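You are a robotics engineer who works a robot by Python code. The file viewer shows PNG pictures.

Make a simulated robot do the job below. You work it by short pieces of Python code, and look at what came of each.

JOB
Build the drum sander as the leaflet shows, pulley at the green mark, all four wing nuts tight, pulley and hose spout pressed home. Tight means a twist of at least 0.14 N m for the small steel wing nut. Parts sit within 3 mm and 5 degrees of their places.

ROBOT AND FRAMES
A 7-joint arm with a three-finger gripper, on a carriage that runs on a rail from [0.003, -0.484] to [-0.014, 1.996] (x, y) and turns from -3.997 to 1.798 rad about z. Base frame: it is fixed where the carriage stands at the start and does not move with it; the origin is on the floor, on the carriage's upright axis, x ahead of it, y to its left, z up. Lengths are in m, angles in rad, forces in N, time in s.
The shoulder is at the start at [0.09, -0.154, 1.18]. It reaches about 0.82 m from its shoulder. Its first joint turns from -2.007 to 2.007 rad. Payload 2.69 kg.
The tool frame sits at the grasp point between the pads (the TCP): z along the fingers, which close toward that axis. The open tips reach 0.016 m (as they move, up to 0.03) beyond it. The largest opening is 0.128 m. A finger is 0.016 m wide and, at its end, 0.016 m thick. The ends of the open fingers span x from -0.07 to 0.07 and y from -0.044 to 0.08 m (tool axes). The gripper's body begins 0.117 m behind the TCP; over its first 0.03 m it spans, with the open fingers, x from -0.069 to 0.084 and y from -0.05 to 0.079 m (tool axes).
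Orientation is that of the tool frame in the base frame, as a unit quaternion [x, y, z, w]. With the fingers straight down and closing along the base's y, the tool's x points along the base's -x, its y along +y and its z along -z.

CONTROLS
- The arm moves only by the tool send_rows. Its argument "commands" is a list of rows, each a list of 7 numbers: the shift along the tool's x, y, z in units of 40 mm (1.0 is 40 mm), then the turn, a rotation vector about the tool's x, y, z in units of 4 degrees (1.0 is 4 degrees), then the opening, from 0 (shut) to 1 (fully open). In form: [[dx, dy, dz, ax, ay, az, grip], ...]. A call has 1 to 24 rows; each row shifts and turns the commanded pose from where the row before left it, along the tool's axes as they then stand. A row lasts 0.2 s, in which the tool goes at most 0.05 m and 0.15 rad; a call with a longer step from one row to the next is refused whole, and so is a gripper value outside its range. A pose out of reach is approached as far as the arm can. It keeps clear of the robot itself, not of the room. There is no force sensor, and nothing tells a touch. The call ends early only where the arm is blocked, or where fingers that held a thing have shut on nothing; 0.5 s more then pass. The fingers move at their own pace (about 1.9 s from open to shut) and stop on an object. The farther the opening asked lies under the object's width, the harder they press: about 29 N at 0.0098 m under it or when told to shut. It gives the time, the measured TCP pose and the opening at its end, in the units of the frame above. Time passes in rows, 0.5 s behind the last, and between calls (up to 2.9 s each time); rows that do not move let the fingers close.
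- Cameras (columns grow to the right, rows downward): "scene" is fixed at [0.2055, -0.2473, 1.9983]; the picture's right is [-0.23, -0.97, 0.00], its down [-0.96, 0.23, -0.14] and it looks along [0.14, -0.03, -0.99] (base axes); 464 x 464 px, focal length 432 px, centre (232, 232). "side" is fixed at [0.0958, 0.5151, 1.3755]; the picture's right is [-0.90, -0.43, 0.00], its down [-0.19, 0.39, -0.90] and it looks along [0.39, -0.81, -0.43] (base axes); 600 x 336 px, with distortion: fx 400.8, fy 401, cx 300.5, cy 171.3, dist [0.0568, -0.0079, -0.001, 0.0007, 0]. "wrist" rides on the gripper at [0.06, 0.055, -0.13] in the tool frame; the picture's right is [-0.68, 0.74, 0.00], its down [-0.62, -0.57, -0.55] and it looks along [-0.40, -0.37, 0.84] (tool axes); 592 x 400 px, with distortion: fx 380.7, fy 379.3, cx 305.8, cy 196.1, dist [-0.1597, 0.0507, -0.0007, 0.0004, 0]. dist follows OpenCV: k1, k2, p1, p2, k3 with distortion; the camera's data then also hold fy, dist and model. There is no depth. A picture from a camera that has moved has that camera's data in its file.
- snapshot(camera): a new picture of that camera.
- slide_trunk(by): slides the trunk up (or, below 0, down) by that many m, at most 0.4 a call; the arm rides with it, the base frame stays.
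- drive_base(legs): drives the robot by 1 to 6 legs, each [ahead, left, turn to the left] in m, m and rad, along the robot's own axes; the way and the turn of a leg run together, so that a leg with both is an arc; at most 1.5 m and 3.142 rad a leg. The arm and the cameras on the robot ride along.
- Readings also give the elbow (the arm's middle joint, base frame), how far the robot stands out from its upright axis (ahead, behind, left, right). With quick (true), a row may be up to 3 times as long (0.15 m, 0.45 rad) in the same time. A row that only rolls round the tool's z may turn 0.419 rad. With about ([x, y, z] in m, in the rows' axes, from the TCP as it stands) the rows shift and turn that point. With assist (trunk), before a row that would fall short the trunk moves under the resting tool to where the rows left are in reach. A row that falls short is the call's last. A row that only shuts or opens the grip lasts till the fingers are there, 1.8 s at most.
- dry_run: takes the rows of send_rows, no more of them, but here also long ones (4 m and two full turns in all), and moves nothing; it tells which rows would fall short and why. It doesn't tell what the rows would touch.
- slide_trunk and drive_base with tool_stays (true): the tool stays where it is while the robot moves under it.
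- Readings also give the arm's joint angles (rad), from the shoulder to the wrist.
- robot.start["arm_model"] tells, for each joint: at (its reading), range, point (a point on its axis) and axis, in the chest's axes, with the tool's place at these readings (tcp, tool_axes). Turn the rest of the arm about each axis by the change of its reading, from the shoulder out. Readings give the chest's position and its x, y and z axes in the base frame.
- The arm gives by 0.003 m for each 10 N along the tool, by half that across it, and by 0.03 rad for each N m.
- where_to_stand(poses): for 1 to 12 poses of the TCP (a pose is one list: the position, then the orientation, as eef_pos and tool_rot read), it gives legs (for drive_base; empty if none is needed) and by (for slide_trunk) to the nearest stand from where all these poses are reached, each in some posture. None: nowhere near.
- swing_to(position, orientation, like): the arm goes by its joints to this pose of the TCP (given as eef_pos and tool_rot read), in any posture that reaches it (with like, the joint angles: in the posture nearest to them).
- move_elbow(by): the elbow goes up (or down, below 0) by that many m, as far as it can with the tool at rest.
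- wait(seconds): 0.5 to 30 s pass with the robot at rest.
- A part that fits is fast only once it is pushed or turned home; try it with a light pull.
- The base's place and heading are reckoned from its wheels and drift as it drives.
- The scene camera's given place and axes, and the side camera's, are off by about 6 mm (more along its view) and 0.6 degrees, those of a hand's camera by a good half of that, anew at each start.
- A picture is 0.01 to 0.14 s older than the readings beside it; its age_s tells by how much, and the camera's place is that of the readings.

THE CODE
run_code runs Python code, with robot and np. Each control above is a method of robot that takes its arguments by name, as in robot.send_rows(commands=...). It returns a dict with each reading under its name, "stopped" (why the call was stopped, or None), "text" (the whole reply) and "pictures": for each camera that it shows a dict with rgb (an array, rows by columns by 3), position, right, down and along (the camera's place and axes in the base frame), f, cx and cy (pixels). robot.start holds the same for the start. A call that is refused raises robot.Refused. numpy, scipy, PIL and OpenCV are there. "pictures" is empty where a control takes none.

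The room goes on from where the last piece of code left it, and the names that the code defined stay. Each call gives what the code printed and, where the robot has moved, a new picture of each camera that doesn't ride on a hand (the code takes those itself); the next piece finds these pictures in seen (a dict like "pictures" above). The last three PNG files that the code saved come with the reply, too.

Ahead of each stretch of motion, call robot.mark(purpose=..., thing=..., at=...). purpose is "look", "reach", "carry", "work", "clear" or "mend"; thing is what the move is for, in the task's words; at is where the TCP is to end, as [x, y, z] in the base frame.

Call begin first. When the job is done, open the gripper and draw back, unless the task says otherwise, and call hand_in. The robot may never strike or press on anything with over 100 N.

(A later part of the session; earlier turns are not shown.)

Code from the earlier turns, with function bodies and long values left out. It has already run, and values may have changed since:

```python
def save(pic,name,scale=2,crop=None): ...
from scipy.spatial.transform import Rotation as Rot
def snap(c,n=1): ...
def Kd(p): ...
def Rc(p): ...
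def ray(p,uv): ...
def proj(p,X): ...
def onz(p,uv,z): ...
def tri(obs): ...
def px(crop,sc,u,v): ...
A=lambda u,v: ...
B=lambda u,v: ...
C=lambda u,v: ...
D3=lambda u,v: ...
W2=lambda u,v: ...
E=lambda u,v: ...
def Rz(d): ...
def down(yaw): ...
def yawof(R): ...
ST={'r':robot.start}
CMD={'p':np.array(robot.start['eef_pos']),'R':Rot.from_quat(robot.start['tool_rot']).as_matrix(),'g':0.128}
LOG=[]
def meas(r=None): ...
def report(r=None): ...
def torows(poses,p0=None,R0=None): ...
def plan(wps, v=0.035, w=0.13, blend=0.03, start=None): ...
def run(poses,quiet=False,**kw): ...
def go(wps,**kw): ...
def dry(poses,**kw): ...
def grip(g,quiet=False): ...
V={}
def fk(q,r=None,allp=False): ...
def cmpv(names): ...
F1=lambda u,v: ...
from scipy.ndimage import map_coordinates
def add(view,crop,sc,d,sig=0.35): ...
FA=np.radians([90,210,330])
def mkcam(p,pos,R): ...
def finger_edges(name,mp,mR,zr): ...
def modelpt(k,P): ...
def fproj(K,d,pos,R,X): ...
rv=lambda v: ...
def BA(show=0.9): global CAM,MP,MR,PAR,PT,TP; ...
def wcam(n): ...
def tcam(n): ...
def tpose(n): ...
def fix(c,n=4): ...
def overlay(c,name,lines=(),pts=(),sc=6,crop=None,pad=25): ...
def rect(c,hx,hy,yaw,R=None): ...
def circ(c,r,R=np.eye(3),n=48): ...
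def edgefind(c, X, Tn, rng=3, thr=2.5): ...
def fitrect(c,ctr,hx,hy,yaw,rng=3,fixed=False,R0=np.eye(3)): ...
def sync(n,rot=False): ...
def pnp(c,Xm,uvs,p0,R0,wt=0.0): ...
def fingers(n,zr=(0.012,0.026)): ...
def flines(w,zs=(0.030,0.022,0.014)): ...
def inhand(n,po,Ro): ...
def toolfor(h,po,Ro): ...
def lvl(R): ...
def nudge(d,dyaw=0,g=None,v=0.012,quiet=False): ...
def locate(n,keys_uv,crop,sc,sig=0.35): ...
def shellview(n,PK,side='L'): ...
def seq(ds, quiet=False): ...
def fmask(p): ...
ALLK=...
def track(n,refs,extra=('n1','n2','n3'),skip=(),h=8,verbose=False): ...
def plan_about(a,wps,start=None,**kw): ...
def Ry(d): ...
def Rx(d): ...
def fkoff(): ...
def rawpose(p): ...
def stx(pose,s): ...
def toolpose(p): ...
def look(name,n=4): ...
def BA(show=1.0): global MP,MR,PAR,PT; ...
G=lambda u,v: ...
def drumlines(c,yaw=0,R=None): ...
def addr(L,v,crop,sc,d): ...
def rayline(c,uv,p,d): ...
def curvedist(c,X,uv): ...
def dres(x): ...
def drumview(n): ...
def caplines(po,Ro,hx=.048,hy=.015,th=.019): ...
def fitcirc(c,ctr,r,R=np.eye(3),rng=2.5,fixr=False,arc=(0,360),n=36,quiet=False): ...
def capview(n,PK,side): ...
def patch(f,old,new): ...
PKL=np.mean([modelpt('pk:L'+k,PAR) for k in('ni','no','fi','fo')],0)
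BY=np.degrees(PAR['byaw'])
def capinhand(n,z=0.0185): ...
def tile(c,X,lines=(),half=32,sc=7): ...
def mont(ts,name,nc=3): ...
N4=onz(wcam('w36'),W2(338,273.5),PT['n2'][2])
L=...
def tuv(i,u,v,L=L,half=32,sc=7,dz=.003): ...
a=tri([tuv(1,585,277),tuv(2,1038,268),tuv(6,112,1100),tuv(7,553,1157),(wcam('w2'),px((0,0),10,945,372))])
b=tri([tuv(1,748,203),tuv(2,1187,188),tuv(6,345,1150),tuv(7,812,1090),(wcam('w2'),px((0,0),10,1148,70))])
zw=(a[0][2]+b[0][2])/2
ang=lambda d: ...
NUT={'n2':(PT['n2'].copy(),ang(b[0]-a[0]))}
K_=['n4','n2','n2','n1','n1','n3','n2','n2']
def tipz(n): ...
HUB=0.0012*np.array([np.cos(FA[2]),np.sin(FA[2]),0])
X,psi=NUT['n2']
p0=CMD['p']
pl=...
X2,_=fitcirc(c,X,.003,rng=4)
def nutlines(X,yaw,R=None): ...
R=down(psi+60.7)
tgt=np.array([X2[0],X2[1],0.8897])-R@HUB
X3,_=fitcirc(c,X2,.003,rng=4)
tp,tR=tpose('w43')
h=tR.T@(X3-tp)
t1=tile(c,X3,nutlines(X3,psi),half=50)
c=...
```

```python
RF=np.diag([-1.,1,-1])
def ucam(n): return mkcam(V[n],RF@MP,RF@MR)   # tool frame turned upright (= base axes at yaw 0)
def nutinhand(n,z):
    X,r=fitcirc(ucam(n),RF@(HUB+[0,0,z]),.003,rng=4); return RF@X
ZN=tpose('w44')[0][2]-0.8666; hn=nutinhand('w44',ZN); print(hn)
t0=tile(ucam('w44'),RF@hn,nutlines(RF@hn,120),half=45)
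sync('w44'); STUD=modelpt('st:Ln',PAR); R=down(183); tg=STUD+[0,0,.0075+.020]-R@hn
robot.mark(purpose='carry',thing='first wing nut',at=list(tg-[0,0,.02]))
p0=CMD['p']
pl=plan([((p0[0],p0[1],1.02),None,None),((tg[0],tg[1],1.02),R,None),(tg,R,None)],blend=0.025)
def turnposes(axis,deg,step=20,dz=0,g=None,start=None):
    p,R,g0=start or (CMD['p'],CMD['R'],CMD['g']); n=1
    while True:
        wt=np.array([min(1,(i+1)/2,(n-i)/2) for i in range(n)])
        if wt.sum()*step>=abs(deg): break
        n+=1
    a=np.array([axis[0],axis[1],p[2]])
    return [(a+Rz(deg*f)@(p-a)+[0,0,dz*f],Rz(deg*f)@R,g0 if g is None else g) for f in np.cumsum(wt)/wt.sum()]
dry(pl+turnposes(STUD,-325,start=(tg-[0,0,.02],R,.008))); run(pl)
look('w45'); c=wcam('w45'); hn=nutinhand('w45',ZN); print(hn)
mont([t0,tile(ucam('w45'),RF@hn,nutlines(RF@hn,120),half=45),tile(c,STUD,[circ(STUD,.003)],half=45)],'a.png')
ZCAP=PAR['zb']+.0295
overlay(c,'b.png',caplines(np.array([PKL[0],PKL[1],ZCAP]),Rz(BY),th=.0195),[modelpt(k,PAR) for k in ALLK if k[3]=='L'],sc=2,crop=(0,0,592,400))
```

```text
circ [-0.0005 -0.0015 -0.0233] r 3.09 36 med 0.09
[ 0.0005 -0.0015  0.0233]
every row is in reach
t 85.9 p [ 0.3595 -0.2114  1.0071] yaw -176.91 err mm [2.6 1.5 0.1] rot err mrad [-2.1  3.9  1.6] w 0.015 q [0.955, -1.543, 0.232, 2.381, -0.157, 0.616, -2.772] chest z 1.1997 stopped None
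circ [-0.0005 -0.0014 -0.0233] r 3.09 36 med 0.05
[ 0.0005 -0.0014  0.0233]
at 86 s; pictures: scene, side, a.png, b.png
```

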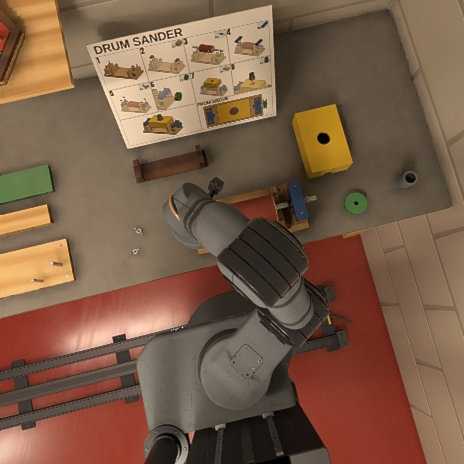

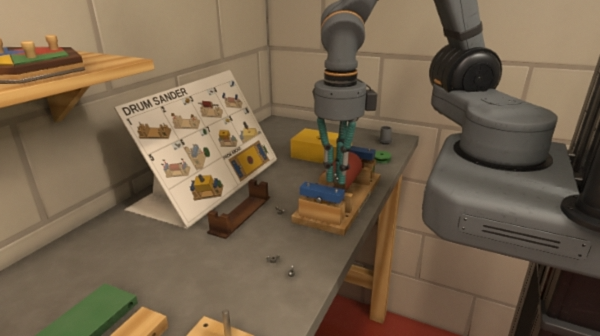

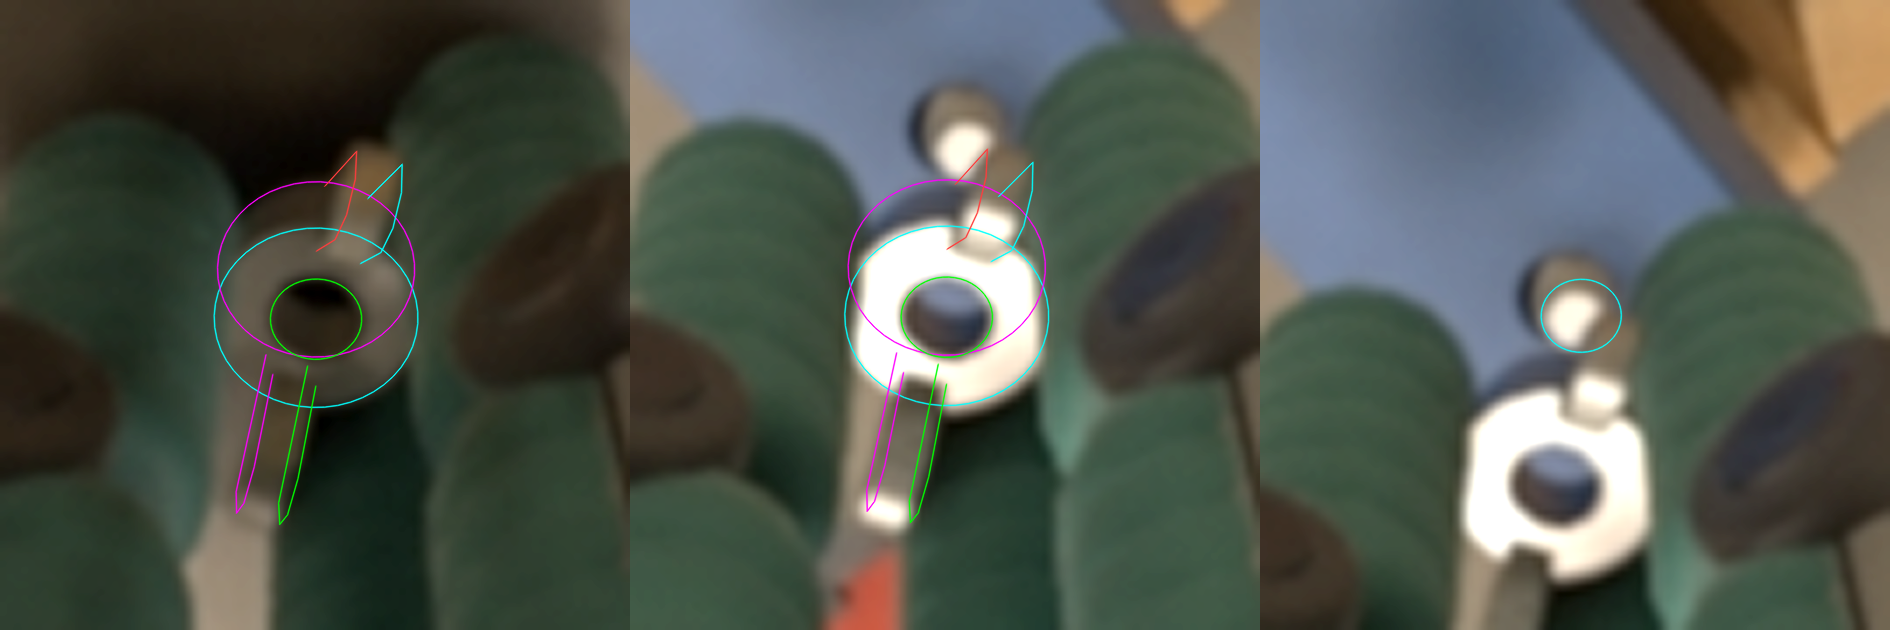

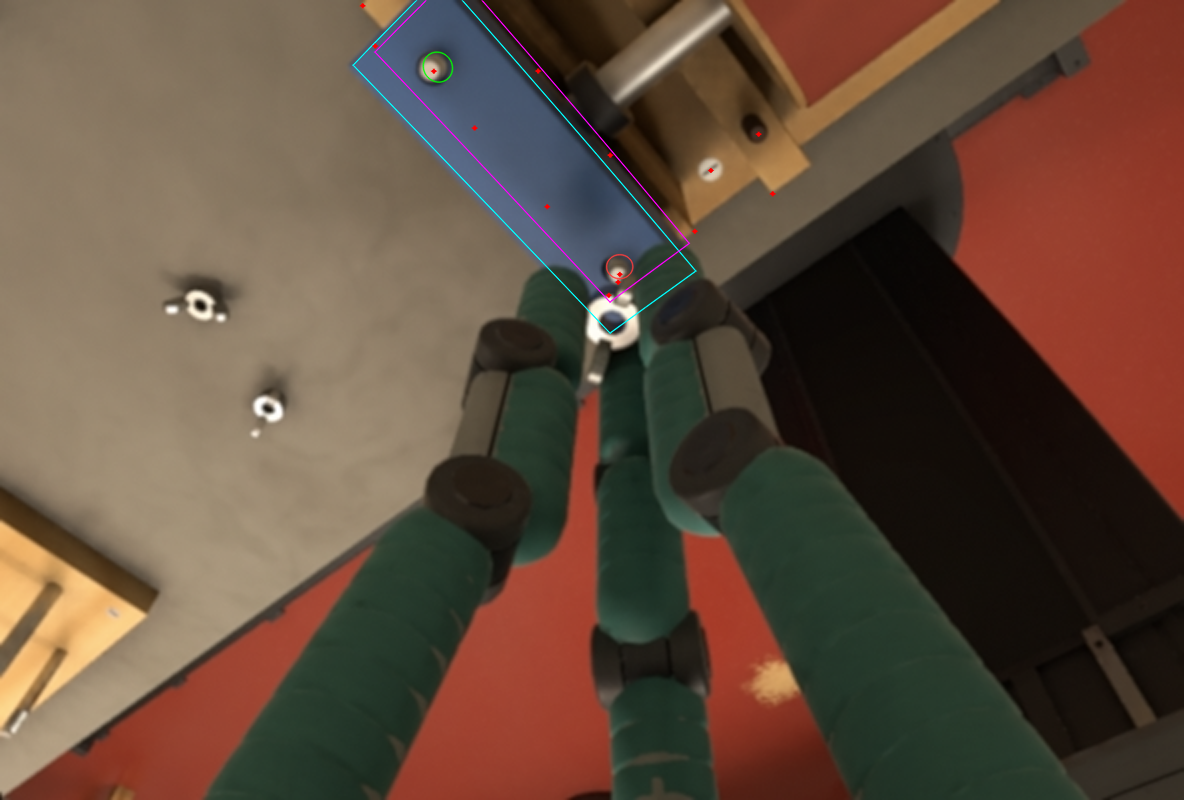

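```python
o=proj(c,STUD).round().astype(int)-45; us=px(o,7,308,317)
PT['n4']=N4.copy()
locate('w45',{'st:Ln':us,'sc:Ln':W2(710,169.5),'dt:Ln':W2(758,132.5),'n3':W2(200,305),'n4':W2(267.5,408),'wl:Lno':W2(772,191),'st:Lf':W2(431,71)},(0,0),1)
def nuterr(n):
    tp,tR=tpose(n); e=1000*(tp+tR@(hn+[0,0,.0075])-STUD); print('nut bottom - stud top mm',e.round(2)); return e
e=nuterr('w45'); sync('w45')
seq([(-e[0]*.6,-e[1]*.6,-5),(-e[0]*.3,-e[1]*.3,-8),(0,0,-(e[2]-2.5-13))])
SKN=('pk','st:Ln','bk','pl','sc:Lf','dt:Lf','wl:Lf','dt:R','sc:R','wl:R','st:R')
look('w46'); track('w46',['w45'],extra=('n3','n4'),skip=SKN); e=nuterr('w46')
mont([tile(wcam('w46'),STUD,[circ(STUD,.003)],half=45)],'a.png',1)
```

```text
locate [-0.5 -0.3 -0.3  2.4  0.7  0.7] [ 0.9 -0.5 -0.2 -0.2 -0.5  0.2 -0.3  0.   0.5  0.9 -0.5  0.8  0.1 -0.7]
nut bottom - stud top mm [ 1.26  0.89 20.42]
t 86.9 p [ 0.3581 -0.2114  0.9895] yaw -176.91 err mm [1.1 1.3 0. ] rot err mrad [-2.1  3.9  1.6] w 0.015 q [0.967, -1.553, 0.293, 2.405, -0.129, 0.517, -2.744] chest z 1.2003 stopped None
track w46 5 pts, corr [-0.1 -0.3 -0.4  0.3 -0.1  1.2] med px 0.07 tcp [ 0.3571 -0.2125  0.9892] rot [-1.3  3.4] yaw -176.87
nut bottom - stud top mm [0.25 0.27 2.2 ]
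at 87 s; pictures: scene, side, a.png
```

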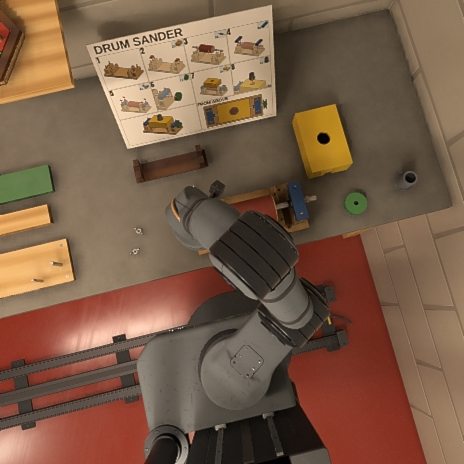

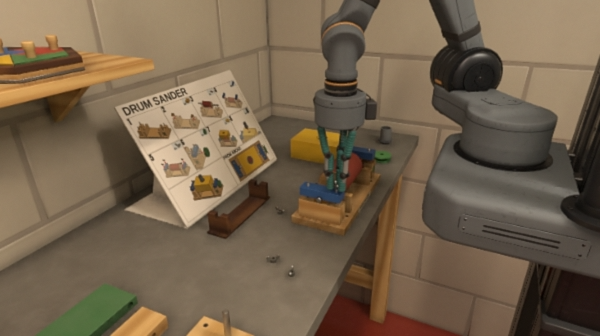

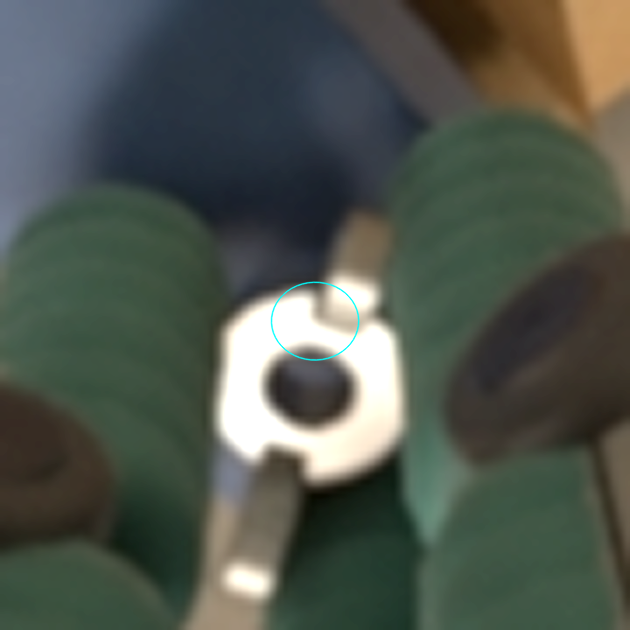

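```python
sync('w46'); seq([(-0.1,-0.1,-1.8),(0,0,-1.2),(0,0,-1.0)])
look('w47'); track('w47',['w46'],extra=('n3','n4'),skip=SKN); e=nuterr('w47'); print(nutinhand('w47',ZN),'tcp-cmd',1000*(tpose('w47')[0]-CMD['p']))
mont([tile(wcam('w47'),STUD,[circ(STUD,.003)],half=45)],'a.png',1)
```

```text
t 87.7 p [ 0.3568 -0.2116  0.9882] yaw -176.79 err mm [-0.2  1.   3. ] rot err mrad [ 2.1 -1.9  3.6] w 0.015 q [0.97, -1.555, 0.298, 2.41, -0.122, 0.496, -2.744] chest z 1.1998 stopped None
track w47 5 pts, corr [-0.1 -0.1 -0.4 -0.3  0.3 -0.3] med px 0.05 tcp [ 0.3567 -0.2126  0.9875] rot [ 2.5 -2.7] yaw -176.86
nut bottom - stud top mm [-0.    0.24  0.54]
circ [-0.0005 -0.0014 -0.0233] r 3.03 36 med 0.05
[ 0.0005 -0.0014  0.0233] tcp-cmd [-0.3379 -0.0556  2.3321]
at 88 s; pictures: scene, side, a.png
```

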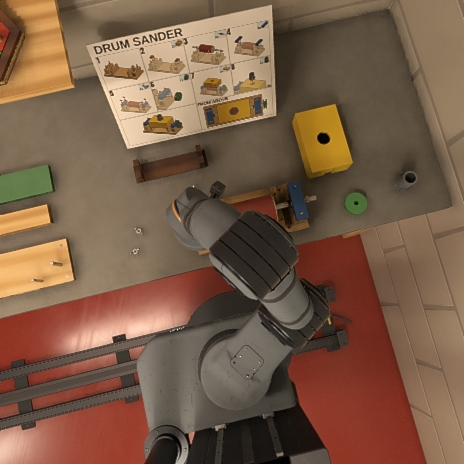

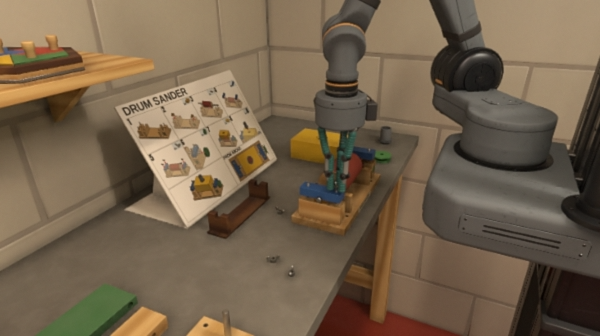

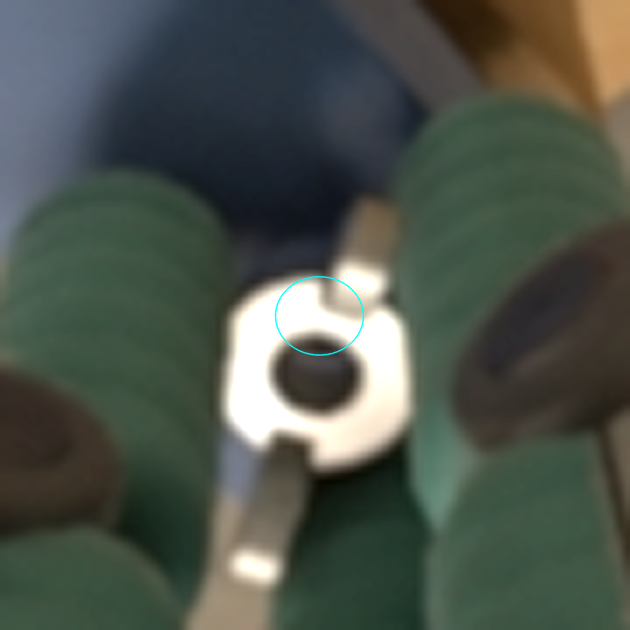

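```python
def turn(deg,step=22,dz=0.0,quiet=False):
    ax=CMD['p']+CMD['R']@hn; ps=turnposes(ax,deg,step,dz/1000); rows=[];R=CMD['R'];z=CMD['p'][2]
    for p,Q,g in ps:
        rows.append([0.,0.,float((z-p[2])/.04),0.,0.,float(np.degrees(Rot.from_matrix(R.T@Q).as_rotvec()[2])/4),float(g/.128)]);R=Q;z=p[2]
    r=robot.send_rows(commands=rows,about=[float(hn[0]),float(hn[1]),0.]); ST['r']=r
    CMD['p'],CMD['R'],CMD['g']=ps[-1]; LOG.append((dict(CMD),{k:v for k,v in r.items() if k!='pictures'}))
    if r['stopped']: print(r['text'])
    if not quiet: report()
robot.mark(purpose='work',thing='first wing nut',at=list(CMD['p']))
turn(-180)
def nutcheck(n,refs=None):
    look(n); 
    if refs: track(n,refs,extra=(),skip=SKN)
    e=nuterr(n); h=nutinhand(n,ZN); print('tcp-cmd',(1000*(tpose(n)[0]-CMD['p'])).round(1))
    return tile(ucam(n),RF@hn,nutlines(RF@h,120),half=45)
t=nutcheck('w48',['w41']); mont([t,tile(fix('side'),STUD,half=21,sc=15)],'a.png',2)
```

```text
t 90.1 p [ 0.3593 -0.2109  0.9866] yaw 3.09 err mm [ 1.3 -1.1  1.4] rot err mrad [-4.  -0.1  1.6] w 0.015 q [1.213, -1.792, 0.4, 2.227, -0.161, 0.599, 0.375] chest z 1.2011 stopped None
track w48 1 pts, corr [ 0.1 -0.1  0.1 -0.  -0.   0. ] med px 0.00 tcp [ 0.3583 -0.2106  0.9866] rot [-3.4 -0.5] yaw 3.13
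nut bottom - stud top mm [ 0.65 -0.65 -0.42]
circ [-0.0006 -0.0013 -0.0233] r 3.16 36 med 0.01
tcp-cmd [ 0.4 -0.8  1.4]
at 90 s; pictures: scene, side, a.png
```

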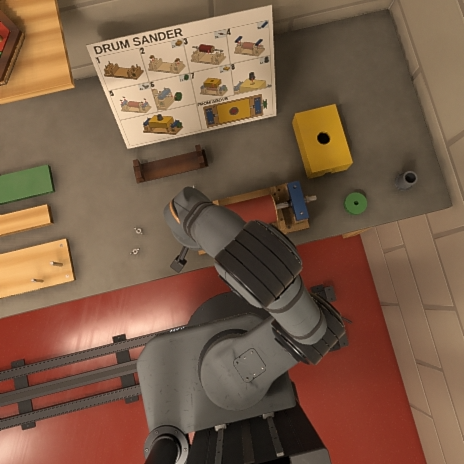

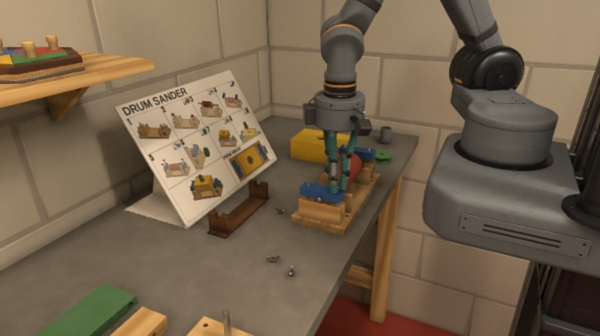

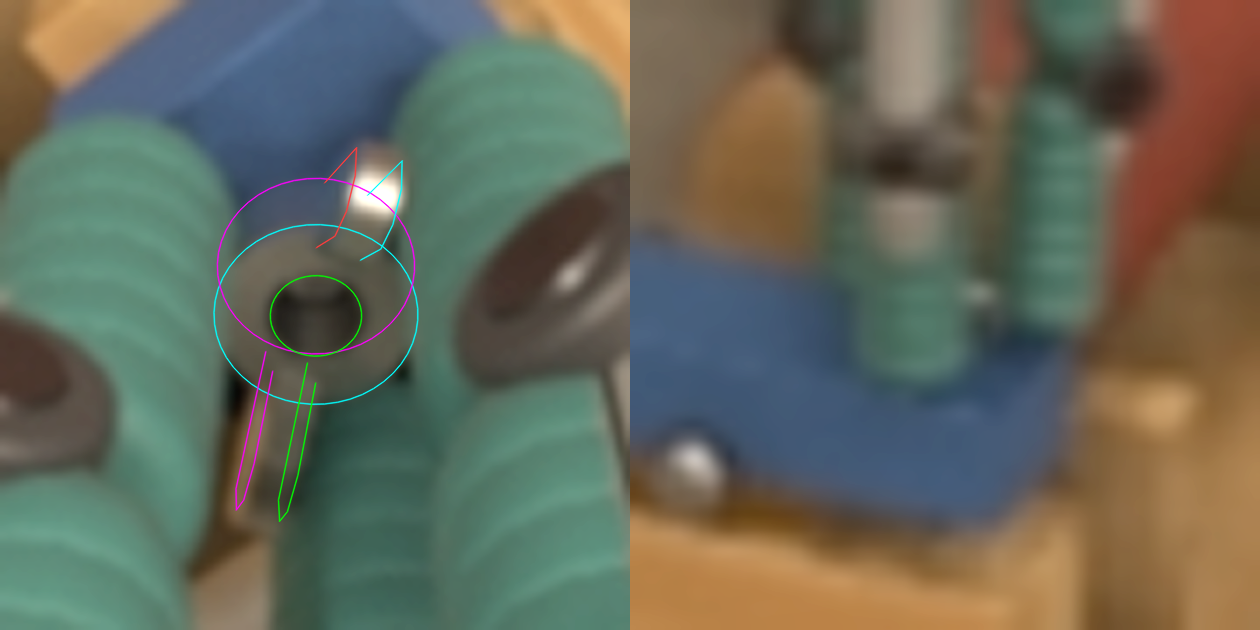

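```python
turn(-143,dz=-0.8)
t=nutcheck('w49'); mont([t,tile(fix('side'),STUD,half=21,sc=15)],'a.png',2)
overlay(wcam('w49'),'b.png',caplines(np.array([PKL[0],PKL[1],ZCAP]),Rz(BY),th=.0195),[modelpt(k,PAR) for k in ALLK if k[3]=='L'],sc=2,crop=(0,0,592,400))
```

```text
t 92.0 p [ 0.3573 -0.2114  0.9847] yaw -139.76 err mm [-0.7  1.2  0.3] rot err mrad [1.9 0.7 4.2] w 0.015 q [1.447, -1.977, 0.471, 2.077, -0.171, 0.686, 2.787] chest z 1.1988 stopped None
nut bottom - stud top mm [-0.28 -0.15 -1.61]
circ [-0.0006 -0.0013 -0.0233] r 3.03 36 med 0.04
tcp-cmd [-0.6 -0.4  1. ]
at 92 s; pictures: scene, side, a.png, b.png
```

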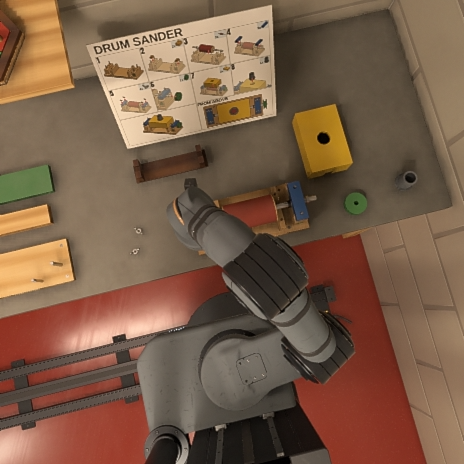

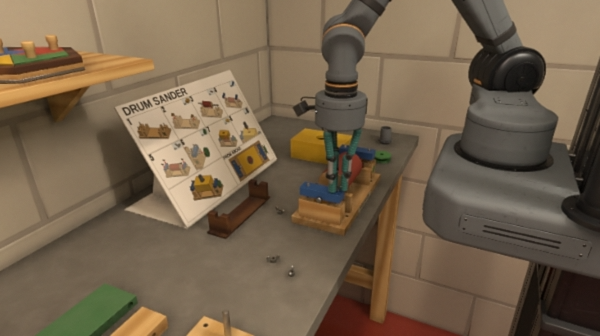

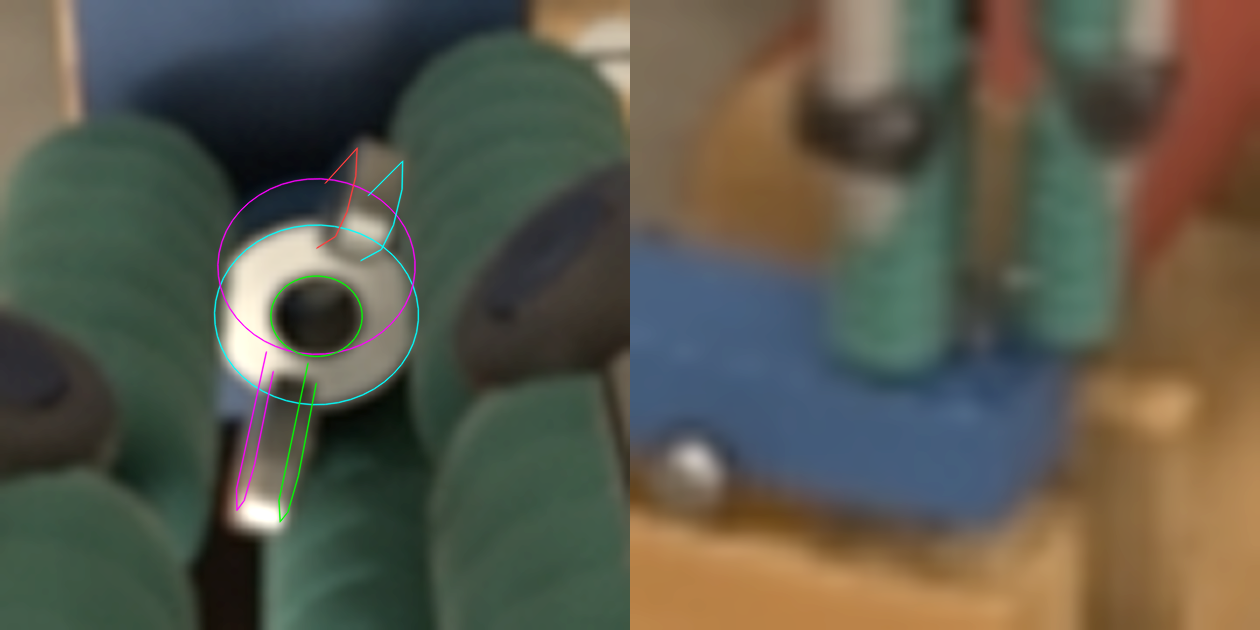

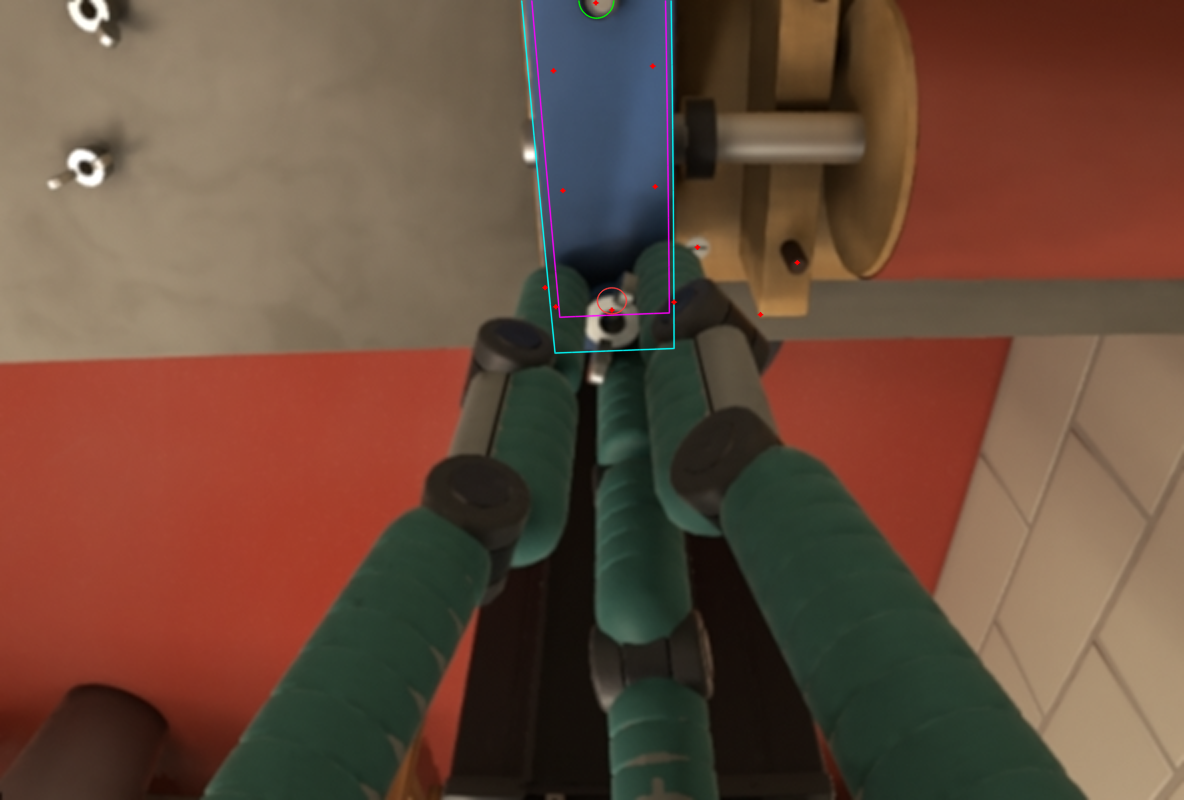

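```python
seq([(0,0,3.2)])
look('w50'); track('w50',['w49'],extra=('n4',),skip=SKN); print(1000*(tpose('w50')[0]-tpose('w49')[0])); nutinhand('w50',ZN)
```

```text
t 92.4 p [ 0.3573 -0.2113  0.9847] yaw -139.87 err mm [-0.7  1.3 -2.9] rot err mrad [1.9 0.7 2.3] w 0.015 q [1.445, -1.977, 0.469, 2.077, -0.175, 0.691, 2.789] chest z 1.1988 stopped None
no points
[-0.2418  0.1229  0.1382]
circ [-0.0006 -0.0013 -0.0233] r 3.03 36 med 0.04
at 92 s; pictures: scene, side
```

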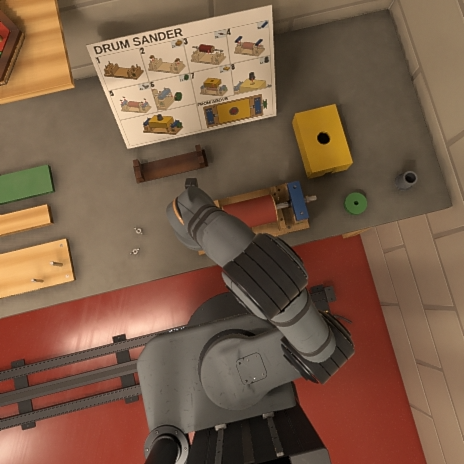

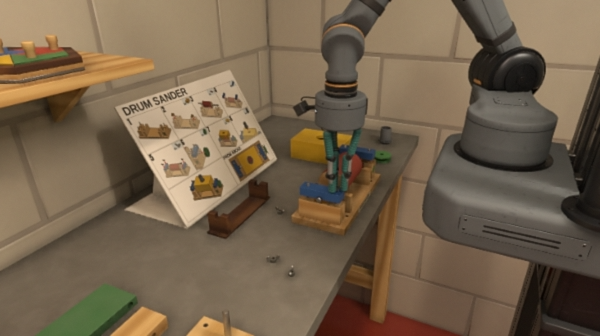

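```python
WING=60.0   # wing direction in the tool frame
hn=np.array([0.0008,-0.0011,ZN])
def regrip(deg,dz=0.0,g=0.008,fix_=(0,0)):
    global hn,WING
    ax=CMD['p']+CMD['R']@hn; k=int(round(deg/60)); rot={0:0,1:240,2:120}[k%3]; h2=Rz(rot)@hn; R2=Rz(deg)@CMD['R']; p2=ax-R2@h2+np.array([fix_[0],fix_[1],dz])/1000
    p0=CMD['p'];ps=turnposes(p0,deg,22.5,g=0.033);n=len(ps)
    ps=[(p0+(p2-p0)*(i+1)/n,R,gg) for i,(_,R,gg) in enumerate(ps)]
    run([(p0,CMD['R'],0.033)]+ps+[(p2,R2,0.033),(p2,R2,g)]); hn=h2; WING=(WING+deg)%180
def nutinhand(n,z,h0=None):
    X,r=fitcirc(ucam(n),RF@(np.array([*(hn if h0 is None else h0)[:2],z])),.003,rng=4); return RF@X
def nutcheck(n):
    look(n); e=nuterr(n); h=nutinhand(n,ZN); print('tcp-cmd',(1000*(tpose(n)[0]-CMD['p'])).round(1))
    return tile(ucam(n),RF@hn,nutlines(RF@h,180-WING),half=45)
regrip(300,-2.3)
mont([nutcheck('w51'),tile(fix('side'),STUD,half=21,sc=15)],'a.png',2)
```

```text
t 97.7 p [ 0.3583 -0.2103  0.9839] yaw 159.96 err mm [ 0.5 -0.4 -1.4] rot err mrad [-6.6 -2.9 -0.6] w 0.0158 q [0.998, -1.6, 0.323, 2.381, -0.143, 0.508, -2.311] chest z 1.2002 stopped None
nut bottom - stud top mm [ 0.18  0.1  -2.68]
circ [ 0.0016  0.0004 -0.0233] r 3.06 36 med 0.04
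tcp-cmd [-0.5  0.1 -1. ]
at 98 s; pictures: scene, side, a.png
```

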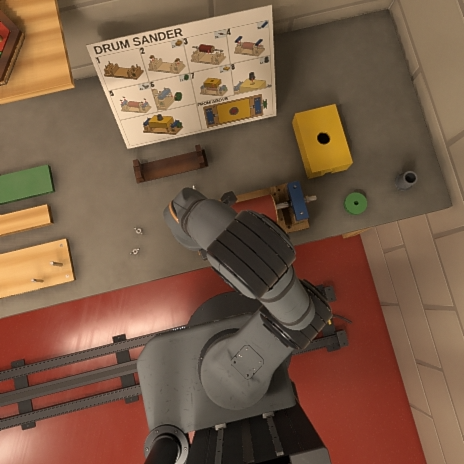

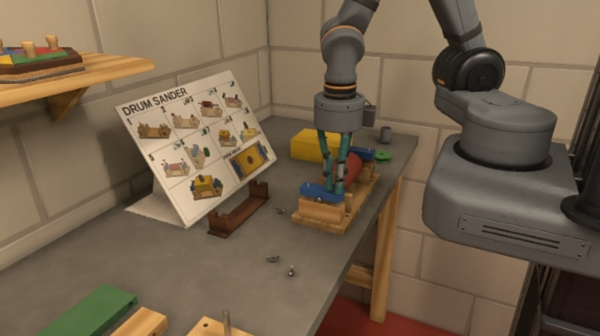

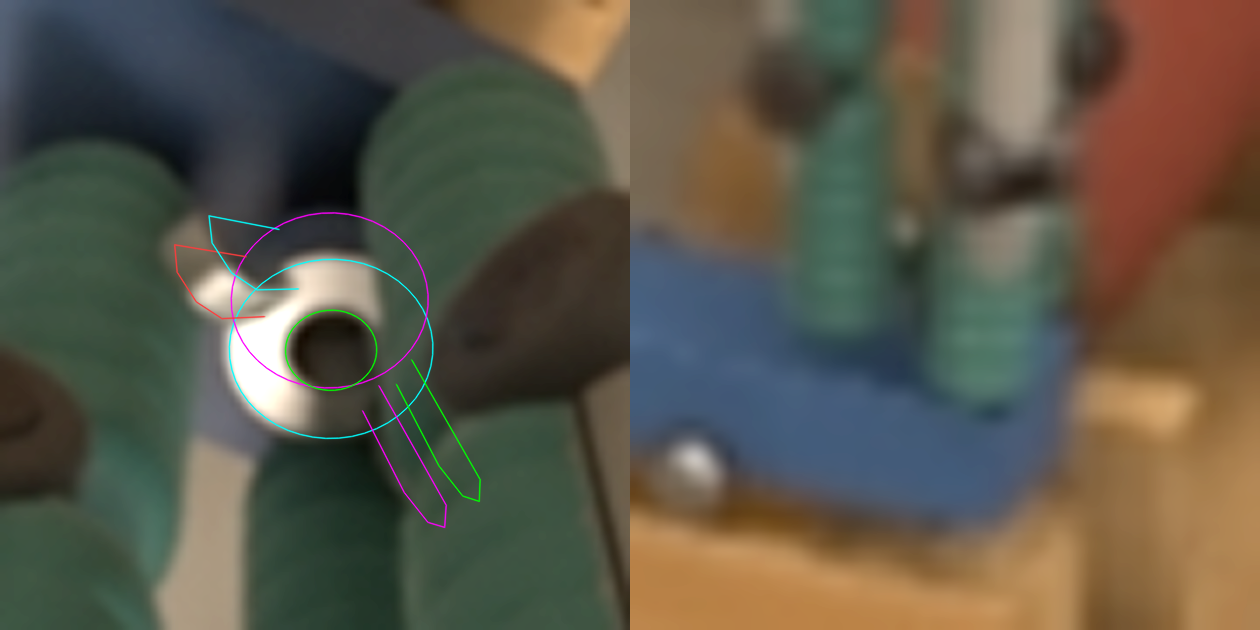

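```python
track('w51',['w45','w47'],extra=('n3','n4'),skip=SKN,verbose=True); tp,tR=tpose('w51'); print('stud top in tool',1000*tR.T@(STUD-tp))
overlay(wcam('w51'),'b.png',caplines(np.array([PKL[0],PKL[1],ZCAP]),Rz(BY),th=.0195),[modelpt(k,PAR) for k in ALLK if k[3]=='L'],sc=2,crop=(0,0,592,400))
def bright(n,h):
    c=dict(ucam(n)); c['rgb']=(255*np.clip(c['rgb']/255*2.2,0,1)).astype(np.uint8); return tile(c,RF@h,half=16,sc=14)
h0=np.array([.0006,-.0013,ZN])
mont([bright('w47',h0),bright('w48',h0),bright('w49',h0),bright('w50',h0),bright('w51',np.array([-.0013,.0005,ZN]))],'a.png')
```

```text
track w51 8 pts, corr [ 1.  -0.4 -0.2 -0.1  0.4  2.1] med px 0.08 tcp [ 0.3583 -0.2101  0.9841] rot [-6.3 -1.7] yaw 160.15
[('dt:Ln', [-0.2, 0.1]), ('sc:Ln', [0.4, -0.1]), ('wl:Lno', [-0.1, -0.2]), ('n3', [0.1, 0.0]), ('dt:Ln', [-0.1, 0.1]), ('sc:Ln', [0.2, -0.1]), ('wl:Lno', [0.0, -0.0]), ('n3', [-0.1, 0.1])]
stud top in tool [-0.6881  1.4018 27.9208]
at 98 s; pictures: b.png, a.png
```

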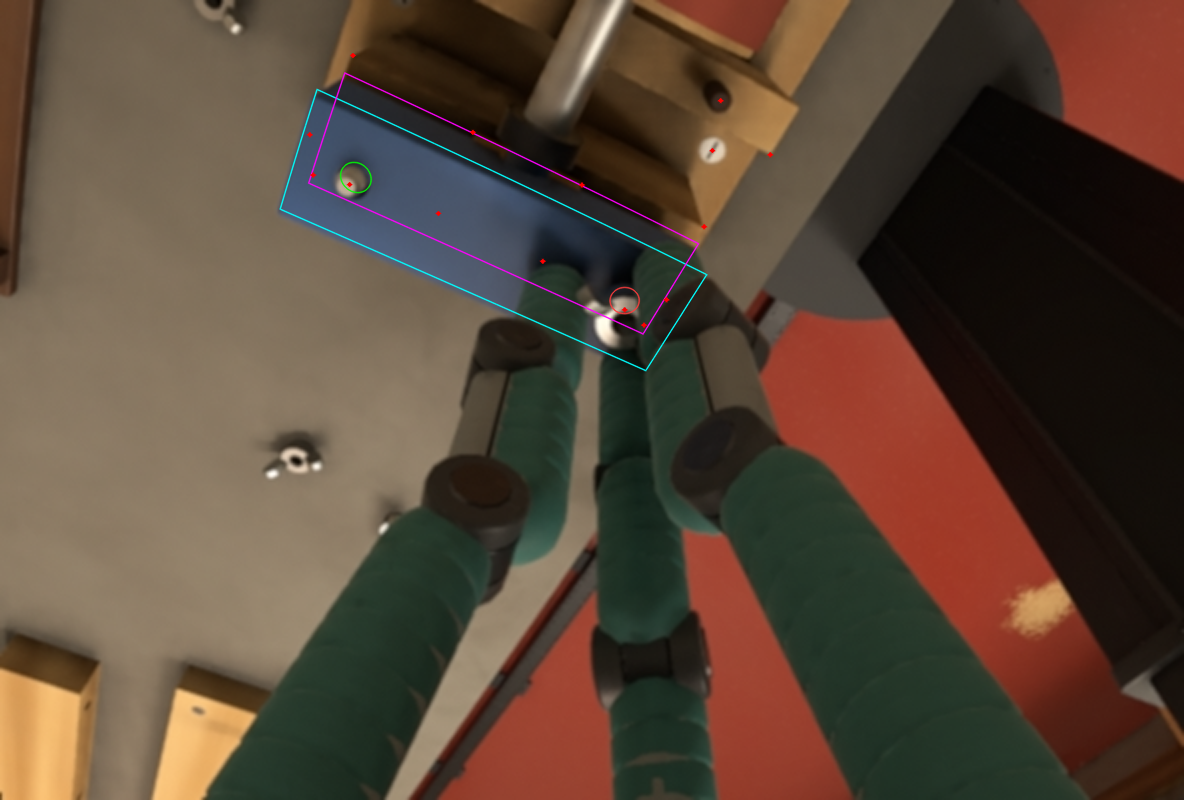

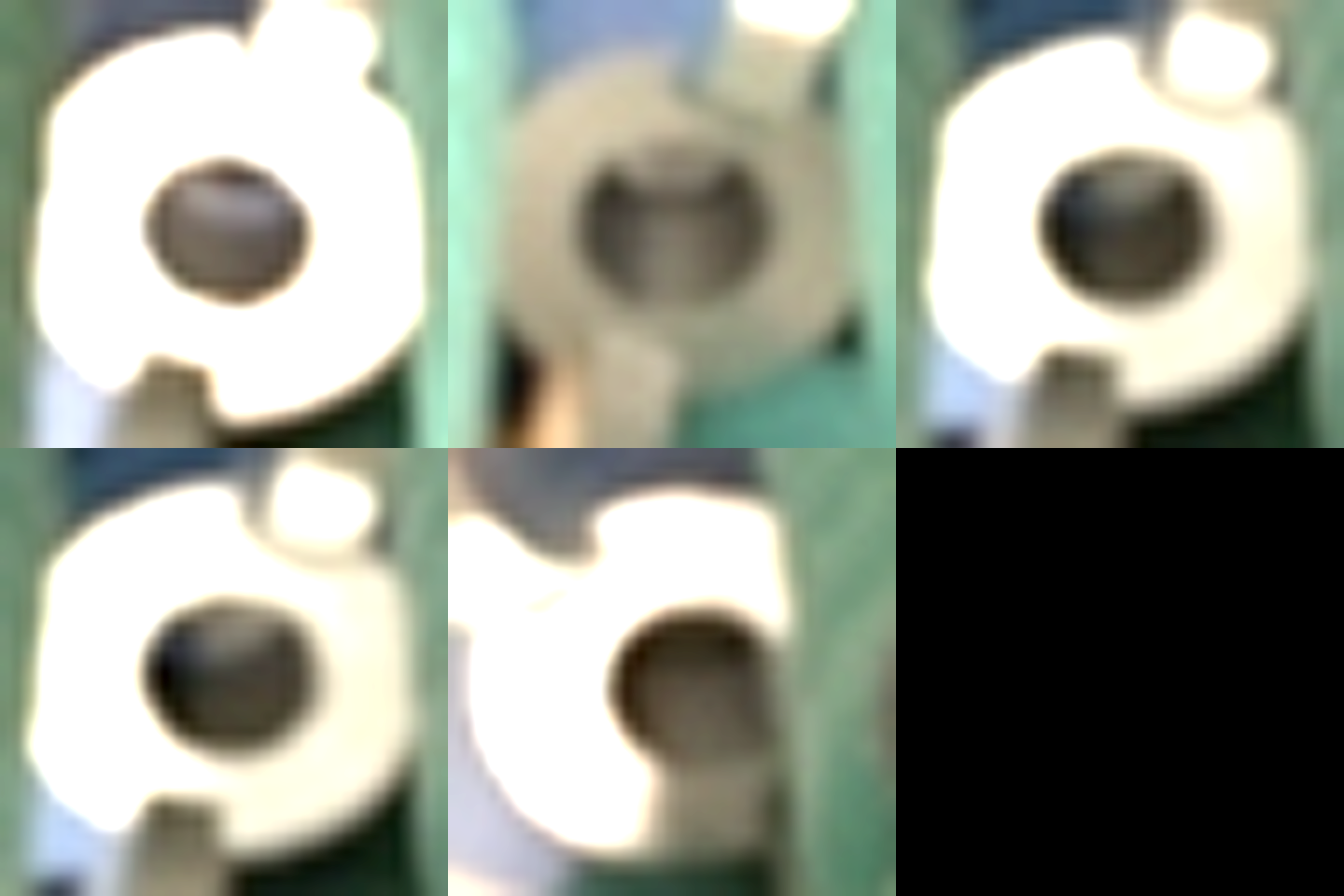

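```python
hn=np.array([-0.0006,0.0013,0.0215]); TOT=323
turn(-298,dz=-0.6); TOT+=298
look('w52'); track('w52',['w49'],extra=('n4',),skip=(),h=6); tp,tR=tpose('w52'); print(tp, 'stud top in tool',1000*tR.T@(STUD-tp)); nutinhand('w52',.0215)
print('dz',1000*(tp[2]-tpose('w51')[0][2]))
overlay(wcam('w52'),'b.png',caplines(np.array([PKL[0],PKL[1],ZCAP]),Rz(BY),th=.0195),[modelpt(k,PAR) for k in ALLK if k[3]=='L'],sc=4,crop=(230,0,480,220))
```

```text
t 101.5 p [ 0.3575 -0.2089  0.9833] yaw -137.80 err mm [ 1.2  0.6 -1.4] rot err mrad [-3.  -3.3  3.5] w 0.0158 q [1.457, -2.005, 0.482, 2.072, -0.185, 0.681, 2.784] chest z 1.2005 stopped None
no points
[ 0.3561 -0.2095  0.9836] stud top in tool [-0.4578  2.0416 27.3687]
circ [ 0.001   0.0012 -0.0215] r 3.05 36 med 0.04
dz -0.5583831372091286
at 102 s; pictures: scene, side, b.png
```

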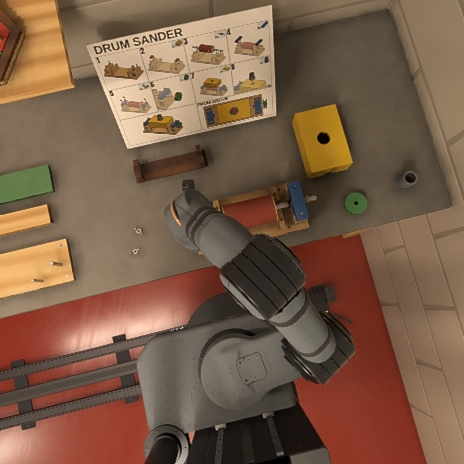

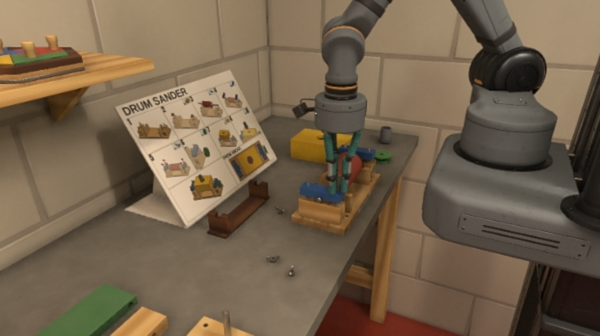

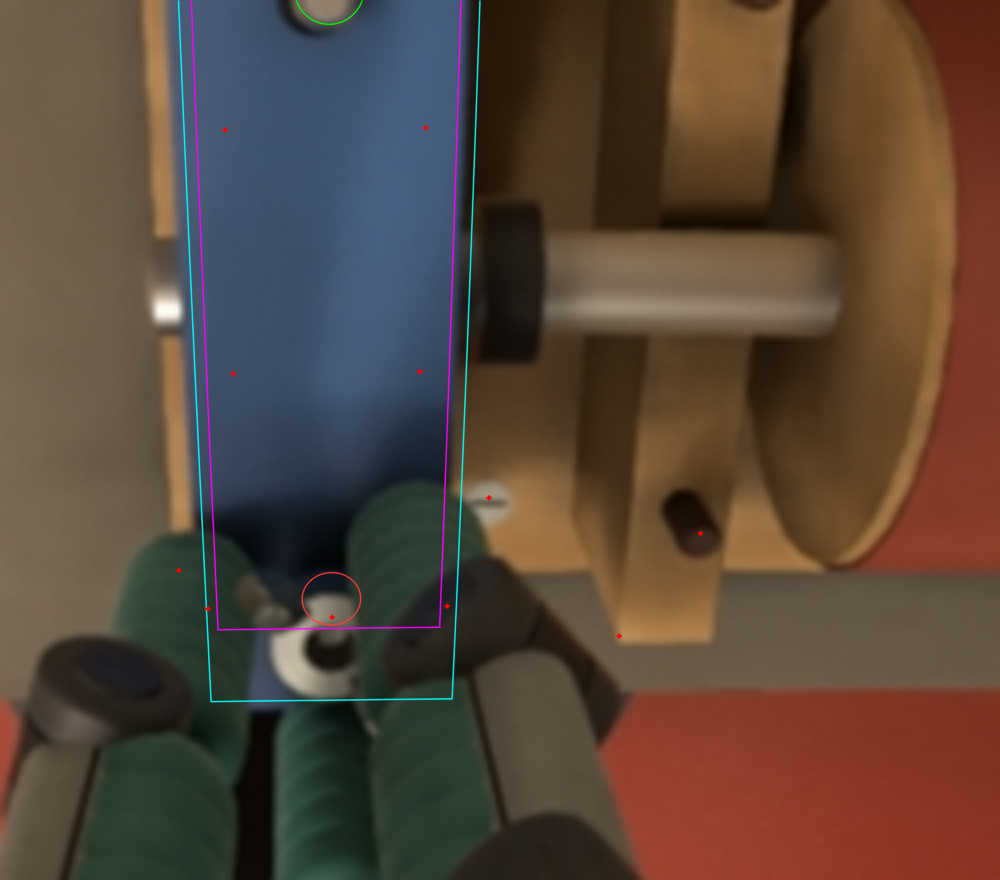

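```python
h52=nutinhand('w52',.0215); ts=[bright('w49',h0),bright('w52',h52)]
hn=np.array([-0.0005,0.0013,0.0215])
regrip(300,+0.3,fix_=(0,0))
look('w53'); h=nutinhand('w53',.0225); ts.append(bright('w53',h)); tp,tR=tpose('w53'); print(tp,'stud top in tool',1000*tR.T@(STUD-tp),hn)
mont(ts+[tile(ucam('w53'),RF@h,nutlines(RF@h,180-WING))],'a.png',4)
```

```text
circ [ 0.001   0.0012 -0.0215] r 3.05 36 med 0.04
t 106.9 p [ 0.3579 -0.2117  0.9842] yaw 161.94 err mm [ 0.6  0.4 -0.8] rot err mrad [ 0.9  5.9 -1. ] w 0.0149 q [0.984, -1.567, 0.319, 2.395, -0.119, 0.501, -2.381] chest z 1.2007 stopped None
circ [ 0.0016 -0.0016 -0.0225] r 3.02 36 med 0.04
[ 0.3572 -0.212   0.9844] stud top in tool [ 0.0587 -0.5764 28.1861] [-0.0009 -0.0011  0.0215]
at 107 s; pictures: scene, side, a.png
```

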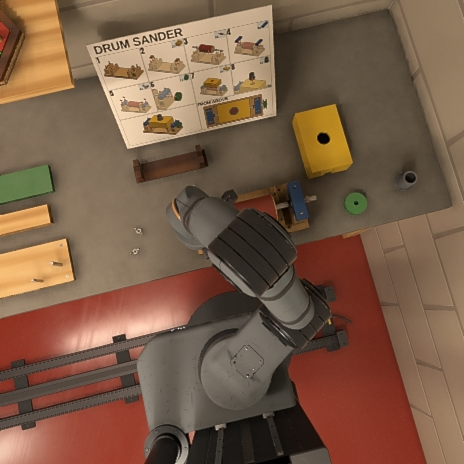

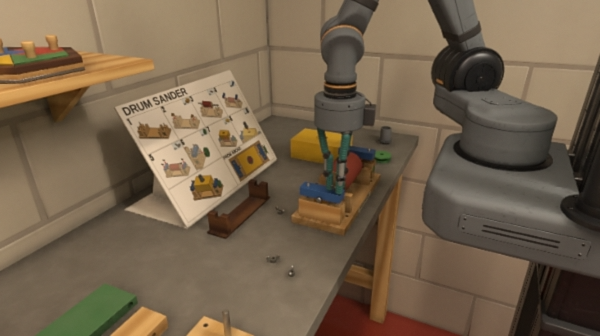

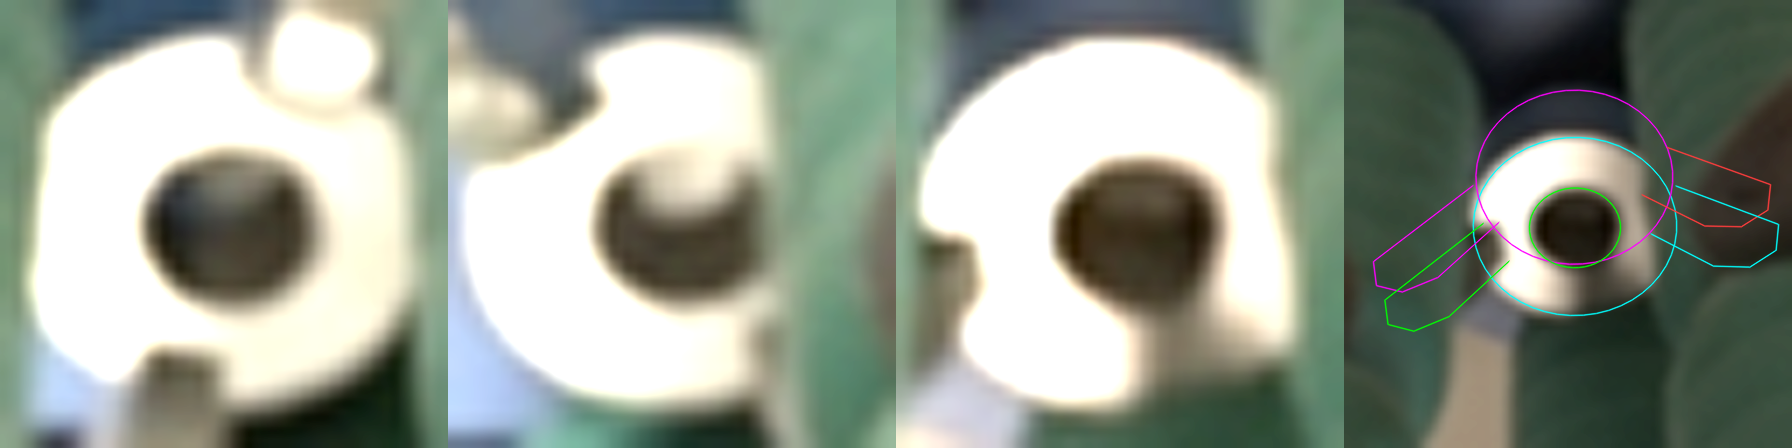

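```python
turn(-300,dz=-0.9); TOT+=300
look('w54'); h=nutinhand('w54',.0215); tp,tR=tpose('w54'); print(tp,'stud top in tool',1000*tR.T@(STUD-tp),hn)
mont([bright('w52',h52),bright('w54',h),tile(ucam('w54'),RF@h,nutlines(RF@h,180-WING)),tile(fix('side'),STUD,half=16,sc=14)],'a.png',4)
```

```text
t 110.3 p [ 0.3589 -0.2119  0.9838] yaw -138.06 err mm [ 0.7 -0.9 -0.3] rot err mrad [-3.6  9.3 -1. ] w 0.0152 q [1.459, -1.993, 0.492, 2.053, -0.183, 0.703, 2.759] chest z 1.2006 stopped None
circ [ 0.0009 -0.0015 -0.0215] r 3.08 34 med 0.05
[ 0.3582 -0.2118  0.9834] stud top in tool [-0.1703 -0.8666 27.1726] [-0.0009 -0.0011  0.0215]
at 110 s; pictures: scene, side, a.png
```

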